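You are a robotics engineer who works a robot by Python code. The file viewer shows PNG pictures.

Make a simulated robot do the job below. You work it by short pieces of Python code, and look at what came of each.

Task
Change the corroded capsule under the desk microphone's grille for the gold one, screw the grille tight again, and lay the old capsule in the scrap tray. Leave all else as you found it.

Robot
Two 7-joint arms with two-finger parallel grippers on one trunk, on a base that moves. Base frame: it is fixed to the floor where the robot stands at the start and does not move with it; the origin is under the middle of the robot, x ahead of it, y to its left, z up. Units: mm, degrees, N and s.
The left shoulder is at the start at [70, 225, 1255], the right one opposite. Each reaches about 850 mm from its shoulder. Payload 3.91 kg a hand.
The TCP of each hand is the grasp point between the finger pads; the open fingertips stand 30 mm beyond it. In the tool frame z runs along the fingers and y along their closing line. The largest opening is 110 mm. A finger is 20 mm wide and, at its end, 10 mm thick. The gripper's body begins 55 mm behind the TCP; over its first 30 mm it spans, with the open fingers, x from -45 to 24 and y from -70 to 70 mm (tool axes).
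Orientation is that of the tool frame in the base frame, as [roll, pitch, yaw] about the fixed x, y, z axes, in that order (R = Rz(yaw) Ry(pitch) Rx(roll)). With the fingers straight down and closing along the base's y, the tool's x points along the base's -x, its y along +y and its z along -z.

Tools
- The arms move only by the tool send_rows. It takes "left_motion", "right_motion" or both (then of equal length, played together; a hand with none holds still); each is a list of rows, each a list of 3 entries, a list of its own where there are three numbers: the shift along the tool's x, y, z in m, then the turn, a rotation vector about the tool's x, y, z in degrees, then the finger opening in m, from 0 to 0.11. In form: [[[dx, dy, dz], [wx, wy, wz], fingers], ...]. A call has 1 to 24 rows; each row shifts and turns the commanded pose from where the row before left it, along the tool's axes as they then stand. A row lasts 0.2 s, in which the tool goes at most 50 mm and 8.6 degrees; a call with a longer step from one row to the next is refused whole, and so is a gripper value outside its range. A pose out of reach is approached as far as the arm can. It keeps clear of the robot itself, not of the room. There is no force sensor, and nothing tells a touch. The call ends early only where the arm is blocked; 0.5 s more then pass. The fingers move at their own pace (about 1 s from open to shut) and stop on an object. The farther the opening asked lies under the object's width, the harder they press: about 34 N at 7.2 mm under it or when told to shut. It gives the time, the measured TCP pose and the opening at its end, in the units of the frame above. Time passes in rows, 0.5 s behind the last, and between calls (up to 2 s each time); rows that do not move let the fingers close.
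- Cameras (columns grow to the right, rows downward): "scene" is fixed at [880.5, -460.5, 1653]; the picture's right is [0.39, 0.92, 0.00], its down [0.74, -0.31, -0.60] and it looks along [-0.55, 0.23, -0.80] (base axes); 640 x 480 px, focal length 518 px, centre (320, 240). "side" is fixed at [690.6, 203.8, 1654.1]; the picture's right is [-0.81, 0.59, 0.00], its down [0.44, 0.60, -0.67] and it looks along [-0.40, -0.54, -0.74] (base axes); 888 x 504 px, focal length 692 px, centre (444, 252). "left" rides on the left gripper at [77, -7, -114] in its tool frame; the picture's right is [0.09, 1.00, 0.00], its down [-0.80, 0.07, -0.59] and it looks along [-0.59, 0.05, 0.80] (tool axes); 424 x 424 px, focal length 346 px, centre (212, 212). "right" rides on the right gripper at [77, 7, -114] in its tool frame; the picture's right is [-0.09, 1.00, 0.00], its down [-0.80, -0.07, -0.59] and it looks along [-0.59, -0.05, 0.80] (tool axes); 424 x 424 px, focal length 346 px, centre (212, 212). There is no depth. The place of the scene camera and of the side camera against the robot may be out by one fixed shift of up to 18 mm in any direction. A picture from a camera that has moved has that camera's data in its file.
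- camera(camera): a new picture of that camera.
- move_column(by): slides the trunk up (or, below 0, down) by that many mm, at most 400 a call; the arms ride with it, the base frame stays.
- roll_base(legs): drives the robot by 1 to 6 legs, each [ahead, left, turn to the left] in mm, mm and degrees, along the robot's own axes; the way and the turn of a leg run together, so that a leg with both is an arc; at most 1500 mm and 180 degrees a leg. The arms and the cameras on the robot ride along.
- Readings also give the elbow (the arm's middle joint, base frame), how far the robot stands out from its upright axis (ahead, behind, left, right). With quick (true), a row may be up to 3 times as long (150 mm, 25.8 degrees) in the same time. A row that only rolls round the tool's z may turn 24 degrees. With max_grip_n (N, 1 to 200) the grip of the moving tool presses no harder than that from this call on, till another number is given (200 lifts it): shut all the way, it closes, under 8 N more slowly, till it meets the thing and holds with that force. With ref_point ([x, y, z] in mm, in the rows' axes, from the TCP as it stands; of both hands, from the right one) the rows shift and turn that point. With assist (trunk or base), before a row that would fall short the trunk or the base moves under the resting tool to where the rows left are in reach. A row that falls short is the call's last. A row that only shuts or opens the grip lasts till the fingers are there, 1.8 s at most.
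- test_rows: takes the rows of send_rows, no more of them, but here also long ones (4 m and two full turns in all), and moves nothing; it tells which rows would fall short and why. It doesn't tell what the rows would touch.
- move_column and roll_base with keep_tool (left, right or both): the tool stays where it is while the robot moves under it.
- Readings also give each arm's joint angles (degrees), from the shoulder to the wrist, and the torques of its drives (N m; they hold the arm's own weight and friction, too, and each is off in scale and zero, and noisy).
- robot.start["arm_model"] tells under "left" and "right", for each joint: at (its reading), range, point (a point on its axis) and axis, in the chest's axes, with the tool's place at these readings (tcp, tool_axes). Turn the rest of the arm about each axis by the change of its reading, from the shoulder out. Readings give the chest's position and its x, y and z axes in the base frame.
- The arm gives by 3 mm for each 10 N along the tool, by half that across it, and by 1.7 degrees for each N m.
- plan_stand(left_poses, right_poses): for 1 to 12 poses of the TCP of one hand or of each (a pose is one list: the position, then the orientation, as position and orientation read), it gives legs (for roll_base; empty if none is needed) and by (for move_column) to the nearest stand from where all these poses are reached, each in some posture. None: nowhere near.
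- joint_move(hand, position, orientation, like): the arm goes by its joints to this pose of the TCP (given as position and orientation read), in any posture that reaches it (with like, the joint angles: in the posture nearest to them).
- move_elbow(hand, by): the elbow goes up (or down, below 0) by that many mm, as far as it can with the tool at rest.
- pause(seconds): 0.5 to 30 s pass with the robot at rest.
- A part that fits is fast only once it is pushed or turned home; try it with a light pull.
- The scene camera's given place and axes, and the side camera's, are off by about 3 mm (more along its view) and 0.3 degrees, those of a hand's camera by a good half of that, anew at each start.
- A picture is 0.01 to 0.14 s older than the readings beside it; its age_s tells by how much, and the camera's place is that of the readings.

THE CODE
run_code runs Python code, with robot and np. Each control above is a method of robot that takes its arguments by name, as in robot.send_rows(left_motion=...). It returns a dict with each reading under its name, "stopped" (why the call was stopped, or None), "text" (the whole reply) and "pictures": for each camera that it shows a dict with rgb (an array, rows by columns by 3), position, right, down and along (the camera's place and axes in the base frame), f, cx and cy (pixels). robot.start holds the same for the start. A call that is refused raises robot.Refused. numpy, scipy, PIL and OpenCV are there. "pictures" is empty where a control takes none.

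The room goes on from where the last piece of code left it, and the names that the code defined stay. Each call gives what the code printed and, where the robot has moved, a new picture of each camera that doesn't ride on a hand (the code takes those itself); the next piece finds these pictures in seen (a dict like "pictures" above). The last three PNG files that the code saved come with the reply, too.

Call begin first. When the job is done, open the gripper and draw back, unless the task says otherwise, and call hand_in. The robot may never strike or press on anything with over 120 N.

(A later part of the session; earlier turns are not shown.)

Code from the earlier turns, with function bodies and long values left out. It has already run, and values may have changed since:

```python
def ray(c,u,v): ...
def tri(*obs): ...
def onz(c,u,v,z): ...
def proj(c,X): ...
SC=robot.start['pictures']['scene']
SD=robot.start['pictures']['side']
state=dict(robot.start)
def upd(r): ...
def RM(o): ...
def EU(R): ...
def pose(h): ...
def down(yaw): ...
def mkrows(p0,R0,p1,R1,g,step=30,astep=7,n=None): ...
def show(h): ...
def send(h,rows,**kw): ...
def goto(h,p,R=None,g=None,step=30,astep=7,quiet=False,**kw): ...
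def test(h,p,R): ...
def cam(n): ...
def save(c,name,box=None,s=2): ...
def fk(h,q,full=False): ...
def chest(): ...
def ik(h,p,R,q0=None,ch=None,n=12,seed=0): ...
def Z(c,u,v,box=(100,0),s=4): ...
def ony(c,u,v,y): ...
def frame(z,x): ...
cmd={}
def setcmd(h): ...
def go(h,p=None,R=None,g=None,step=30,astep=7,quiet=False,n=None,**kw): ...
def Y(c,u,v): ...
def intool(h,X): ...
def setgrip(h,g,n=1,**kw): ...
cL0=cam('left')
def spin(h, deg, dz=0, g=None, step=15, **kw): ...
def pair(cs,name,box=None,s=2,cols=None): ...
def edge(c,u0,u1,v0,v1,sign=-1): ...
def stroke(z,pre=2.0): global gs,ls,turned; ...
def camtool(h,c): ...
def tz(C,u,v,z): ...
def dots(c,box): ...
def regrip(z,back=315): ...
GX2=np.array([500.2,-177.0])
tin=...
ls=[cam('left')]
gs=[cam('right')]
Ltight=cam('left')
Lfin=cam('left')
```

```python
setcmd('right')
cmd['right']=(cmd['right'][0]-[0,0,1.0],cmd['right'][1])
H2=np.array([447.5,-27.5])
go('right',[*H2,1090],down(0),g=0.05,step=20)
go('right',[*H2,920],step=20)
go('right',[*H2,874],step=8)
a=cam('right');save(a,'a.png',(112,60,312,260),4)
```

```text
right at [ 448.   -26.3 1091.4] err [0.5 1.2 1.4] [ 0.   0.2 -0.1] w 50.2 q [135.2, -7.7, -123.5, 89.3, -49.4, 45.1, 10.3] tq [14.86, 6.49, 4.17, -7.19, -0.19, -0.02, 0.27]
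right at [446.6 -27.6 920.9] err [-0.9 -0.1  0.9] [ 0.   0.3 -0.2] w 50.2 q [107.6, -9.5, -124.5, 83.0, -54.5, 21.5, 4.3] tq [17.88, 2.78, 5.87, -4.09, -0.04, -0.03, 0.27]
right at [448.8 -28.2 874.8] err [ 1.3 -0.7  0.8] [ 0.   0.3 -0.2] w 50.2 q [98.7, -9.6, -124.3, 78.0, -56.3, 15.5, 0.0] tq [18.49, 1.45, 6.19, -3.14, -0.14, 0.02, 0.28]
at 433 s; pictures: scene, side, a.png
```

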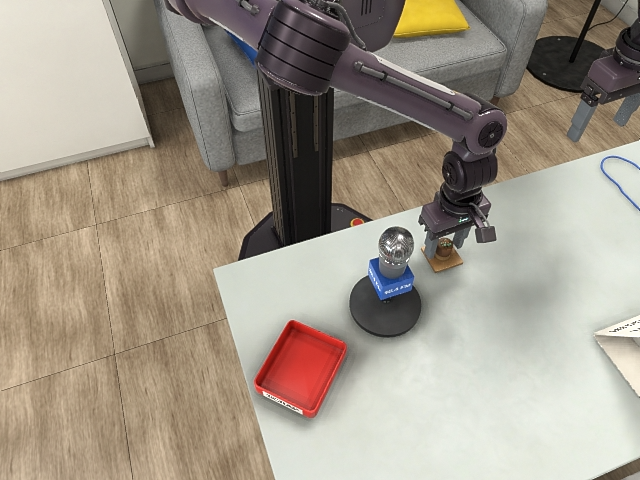

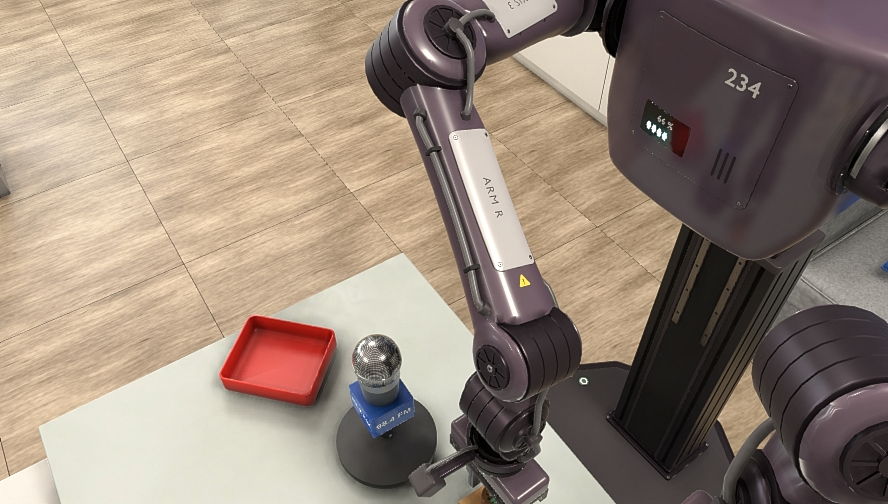

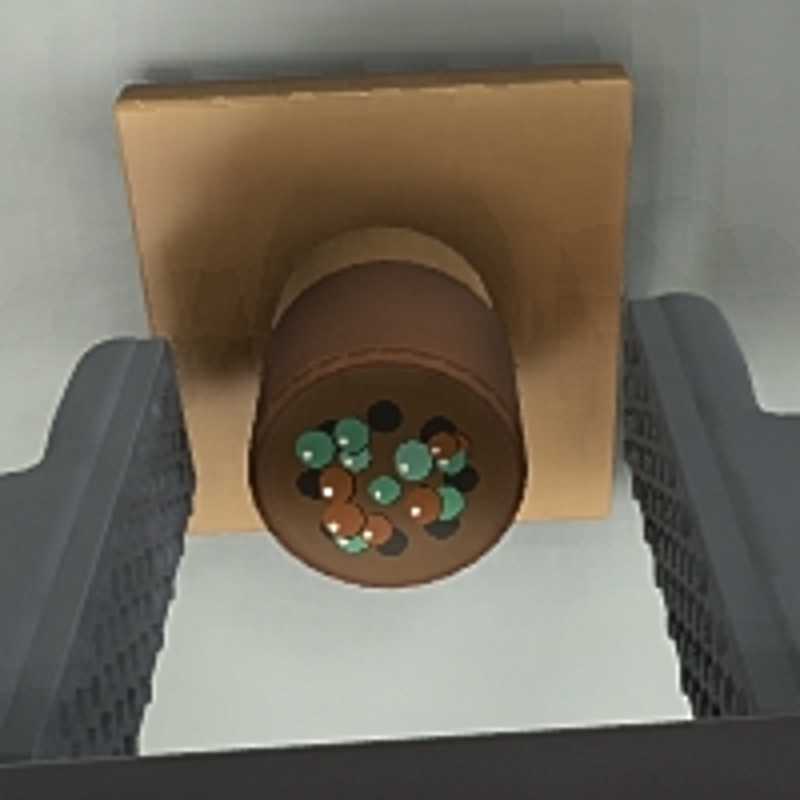

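```python
H2=H2+[0,1.5]
go('right',[*H2,873],g=0.036,n=3)
setgrip('right',0.0,max_grip_n=7)
setgrip('right',0.0,n=3,max_grip_n=200)
go('right',[*H2,890],step=3)
go('right',[*H2,920],step=10)
a=cam('right');save(a,'a.png',(112,30,312,230),4)
go('right',[*H2,1120],step=25)
TR=np.array([554,-360])
go('right',[*TR,1120],down(315),step=25)
go('right',[*TR,890],step=20)
b=cam('right');save(b,'b.png')
```

```text
right at [447.3 -24.8 872.5] err [-0.2  1.2 -0.5] [ 0.   0.3 -0.2] w 35.5 q [98.4, -10.2, -124.4, 77.1, -56.4, 15.7, -0.2] tq [17.63, 0.88, 5.89, -3.37, -0.21, 0.12, 0.22]
right w 29.1 [446.9, -24.8, 872.8] tq [17.76, 1.19, 5.99, -3.65, -0.14, 0.07, 0.22]
right w 28.5 [447.7, -25.6, 872.9] tq [16.93, 0.99, 5.27, -2.73, -0.28, 0.14, 0.3]
right at [448.8 -26.2 890.7] err [ 1.3 -0.2  0.7] [-0.1 -0.1 -0.4] w 28.5 q [100.4, -9.3, -122.8, 79.0, -57.7, 16.0, 0.4] tq [18.06, 0.68, 6.04, -3.91, -0.17, 0.16, 0.21]
right at [448.2 -25.7 920.3] err [0.7 0.3 0.3] [-0.2 -0.1 -0.4] w 28.5 q [103.7, -7.9, -120.2, 81.4, -60.0, 17.7, 0.9] tq [17.82, 1.6, 6.27, -4.15, -0.17, 0.11, 0.27]
right at [ 448.2  -28.2 1120.1] err [ 0.7 -2.2  0.1] [-0.1 -0.1 -0.4] w 28.5 q [127.5, -3.8, -110.2, 84.1, -71.3, 39.2, -1.9] tq [16.57, 4.91, 5.21, -6.21, -0.15, 0.07, 0.24]
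right at [ 554.5 -361.9 1118.9] err [ 0.5 -1.9 -1.1] [-0.14  0.14 -0.1 ] w 28.5 q [131.4, 31.4, -133.1, 83.4, -76.0, 35.9, -1.8] tq [18.34, -3.09, 6.09, -5.89, -0.07, 0.02, 0.31]
right at [ 554.9 -360.   890. ] err [0.9 0.  0. ] [-0.07  0.07 -0.1 ] w 28.5 q [97.2, 35.0, -122.8, 77.7, -63.0, 11.3, -1.1] tq [20.36, -0.39, 6.09, -2.36, -0.22, 0.11, 0.3]
at 449 s; pictures: scene, side, a.png, b.png
```

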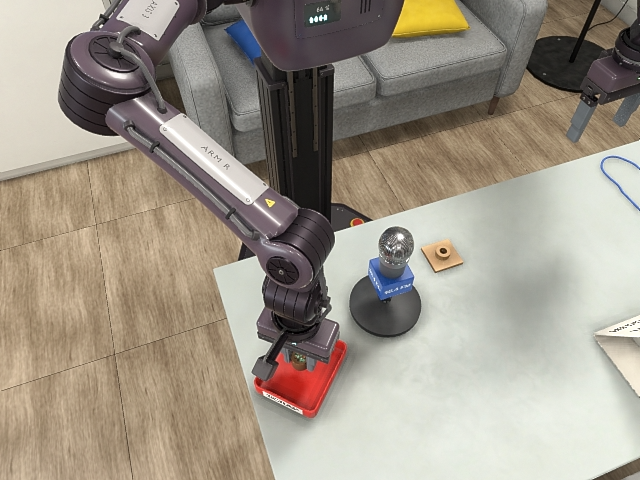

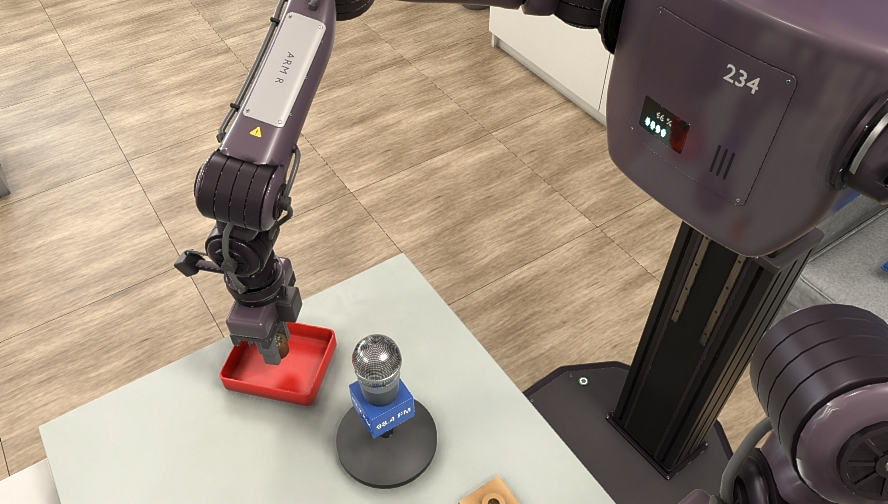

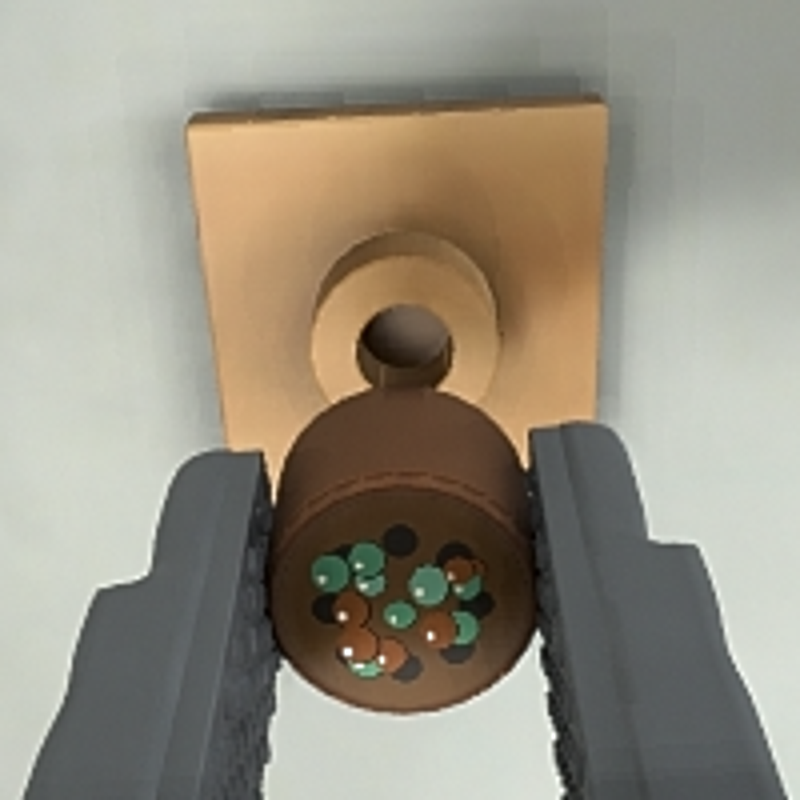

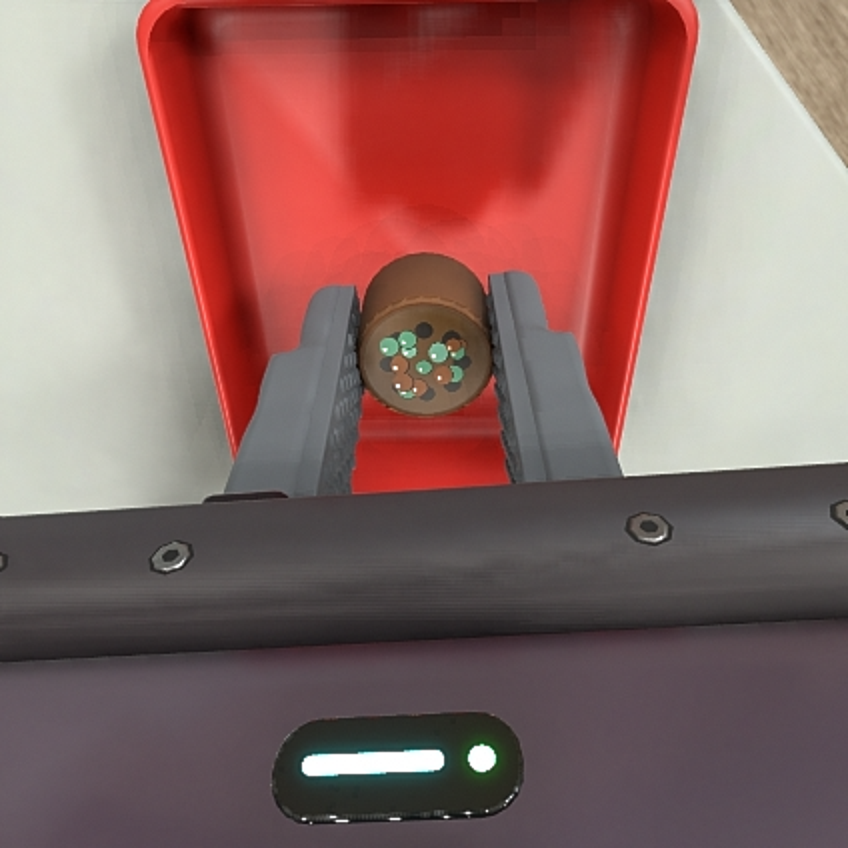

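```python
go('right',[*TR,873],step=5)
zc=None
for z in np.arange(871,856,-1.5):
    go('right',[*TR,z],n=2,quiet=True)
    p=pose('right')[0];print(z,p,round(p[2]-z,1),state['right_joint torques'])
    if p[2]-z>2.2: zc=p[2];break
if zc:
    go('right',[*TR,zc-0.3],n=2)
    setgrip('right',0.033,n=2);setgrip('right',0.055,n=3)
    a=cam('right')
    go('right',[*TR,940],step=10)
    b=cam('right');pair([a,b],'a.png',(62,0,362,260),2,2)
```

```text
right at [ 554.4 -360.7  872.3] err [ 0.4 -0.7 -0.7] [-0.14  0.14 -0.1 ] w 28.5 q [95.1, 34.4, -123.1, 76.3, -61.4, 10.6, -1.4] tq [20.56, -0.51, 6.42, -3.24, -0.13, 0.12, 0.22]
871.0 [ 554.5 -360.5  870.5] -0.5 [19.83, -0.43, 6.62, -2.92, -0.09, 0.02, 0.24]
869.5 [ 554.1 -359.5  868.8] -0.7 [19.74, -0.32, 6.51, -2.39, -0.1, -0.02, 0.25]
868.0 [ 554.4 -359.8  867.3] -0.7 [19.63, -0.96, 6.33, -3.36, -0.05, -0.02, 0.19]
866.5 [ 554.3 -359.8  866.3] -0.2 [19.79, -0.66, 6.45, -2.79, -0.08, -0.01, 0.25]
865.0 [ 554.5 -359.5  864.2] -0.8 [18.53, -0.07, 6.04, -2.74, -0.01, 0.2, 0.16]
863.5 [ 554.6 -359.5  864.1] 0.6 [17.23, -1.01, 5.25, -2.95, -0.03, 0.03, 0.16]
862.0 [ 554.5 -359.5  864.1] 2.1 [16.6, -1.41, 4.8, -2.78, 0.1, -0.02, 0.22]
860.5 [ 554.5 -359.4  864.1] 3.6 [14.37, -1.88, 4.2, -1.78, 0.19, 0.36, 0.2]
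right at [ 554.5 -359.3  864.2] err [0.5 0.7 0.4] [-0.28 -0.   -0.  ] w 28.5 q [94.1, 34.0, -123.1, 75.4, -60.7, 10.4, -1.7] tq [17.86, -1.22, 5.48, -2.77, -0.06, -0.05, 0.17]
right w 33.6 [554.5, -360.3, 862.9] tq [19.71, -1.0, 6.35, -3.26, -0.15, 0.12, 0.22]
right w 55.3 [555.2, -359.9, 863.0] tq [19.78, -0.4, 6.02, -2.85, -0.16, 0.07, 0.27]
right at [ 554.7 -359.2  939.4] err [ 0.7  0.8 -0.6] [-0.21  0.07 -0.  ] w 55.3 q [102.2, 37.2, -120.0, 80.9, -69.1, 12.8, -1.3] tq [19.86, -0.86, 7.07, -3.51, -0.22, 0.15, 0.17]
at 461 s; pictures: scene, side, a.png
```

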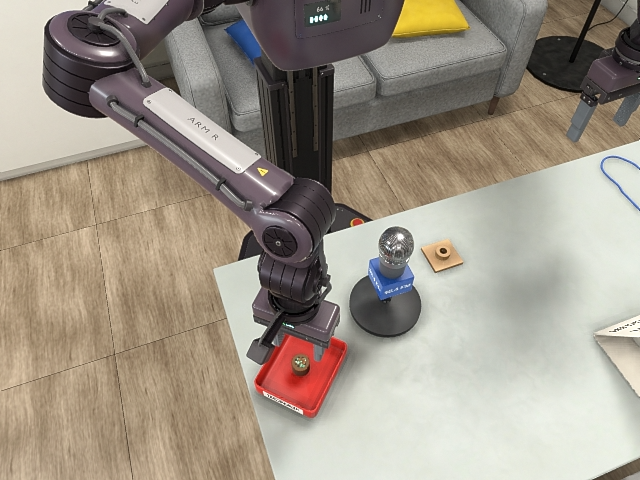

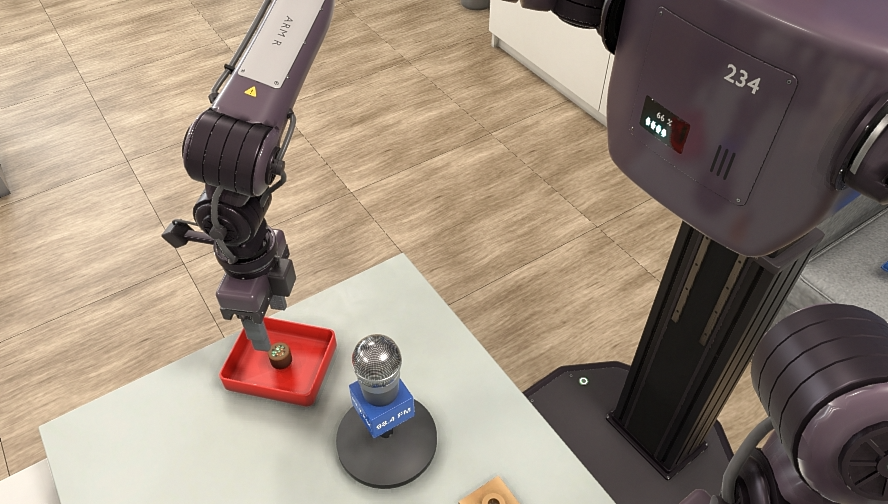

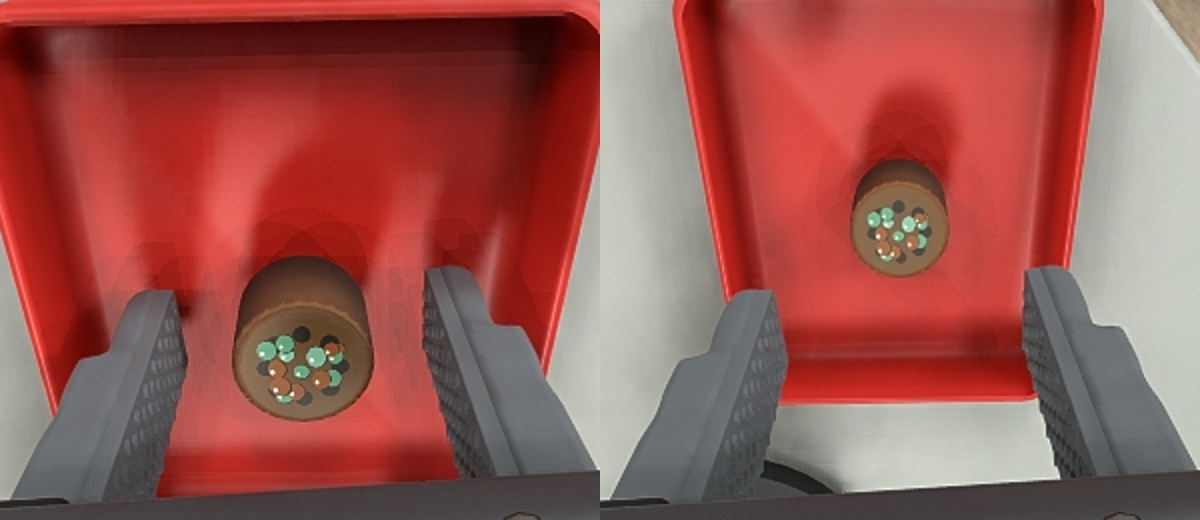

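```python
go('right',[*TR,1080],step=25)
go('right',[430,-470,1100],g=0.11,step=25)
setgrip('left',0.11,n=2)
upd(robot.pause(seconds=3))
s=cam('scene');d=cam('side')
pair([SC,s],'a.png',(230,140,640,440),1.9,2);pair([SD,d],'b.png',(200,290,540,504),2.2,2)
```

```text
right at [ 554.  -361.2 1076.9] err [ 0.  -1.2 -3.1] [-0.28  0.14 -0.  ] w 55.3 q [121.8, 35.5, -124.9, 83.7, -78.0, 26.7, -1.8] tq [18.15, -2.11, 6.44, -4.86, -0.02, 0.04, 0.22]
right at [ 429.9 -470.9 1098.9] err [-0.1 -0.9 -1.1] [ 0.21 -0.07 -0.  ] w 110.1 q [148.3, 62.5, -142.4, 109.6, -84.1, 22.6, -8.2] tq [11.74, -8.77, 7.55, -4.14, -0.26, 0.18, 0.29]
left w 110.1 [460.8, 202.9, 1097.3] tq [9.16, -6.68, 4.35, -2.4, -0.02, 0.07, 0.1]
at 469 s; pictures: scene, side, a.png, b.png
```

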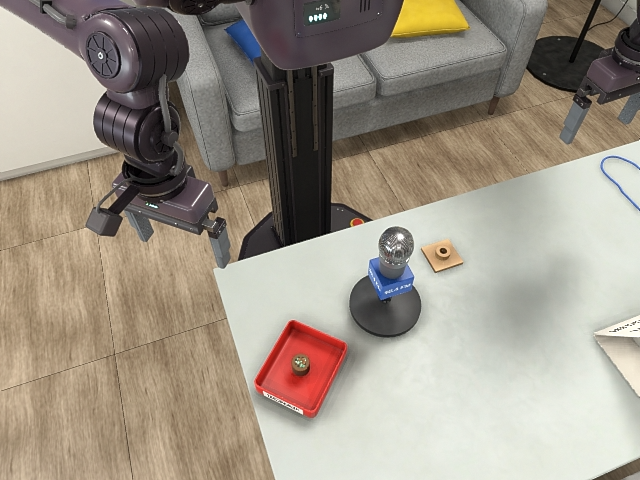

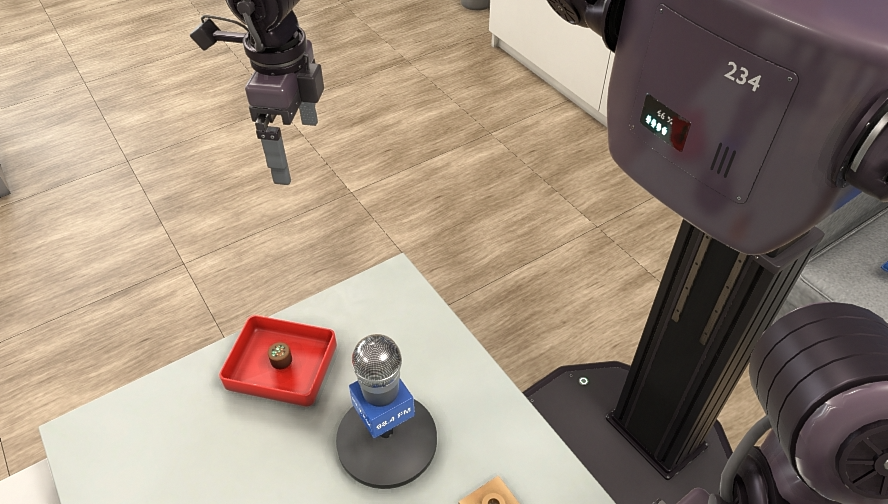

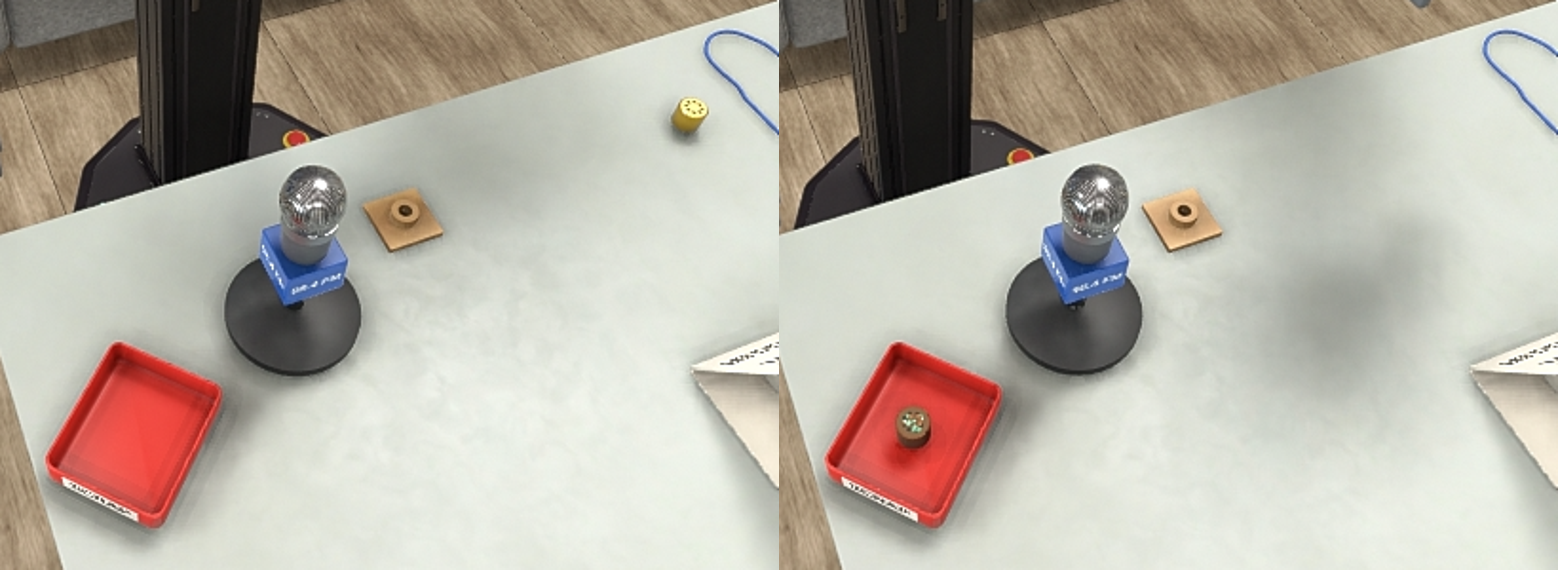

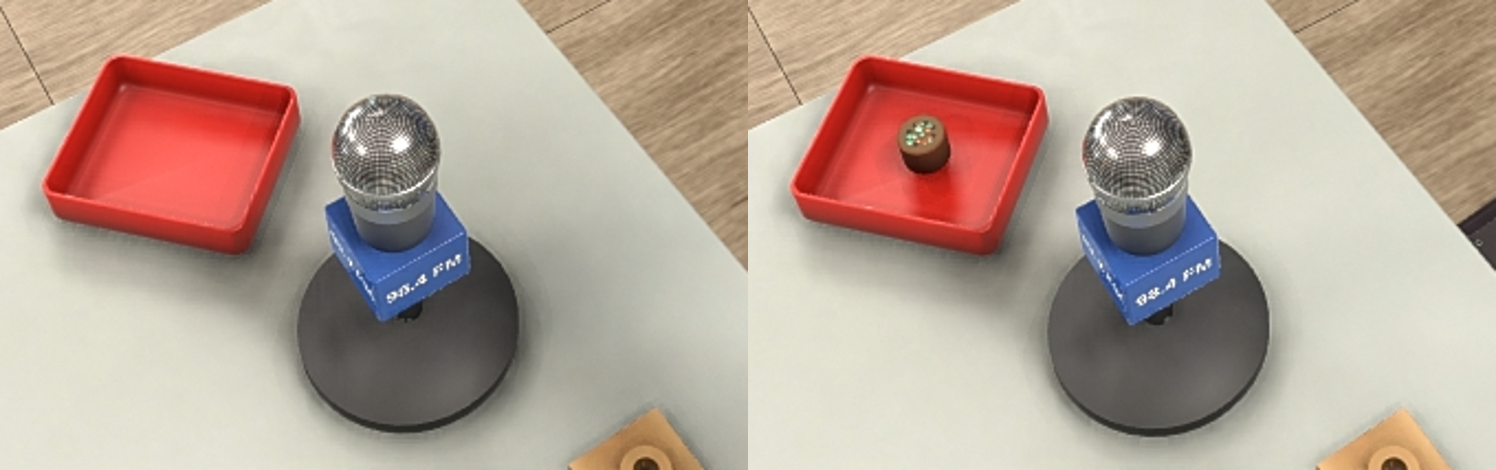

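Request:
hand_in()

```text
Handed in.
```

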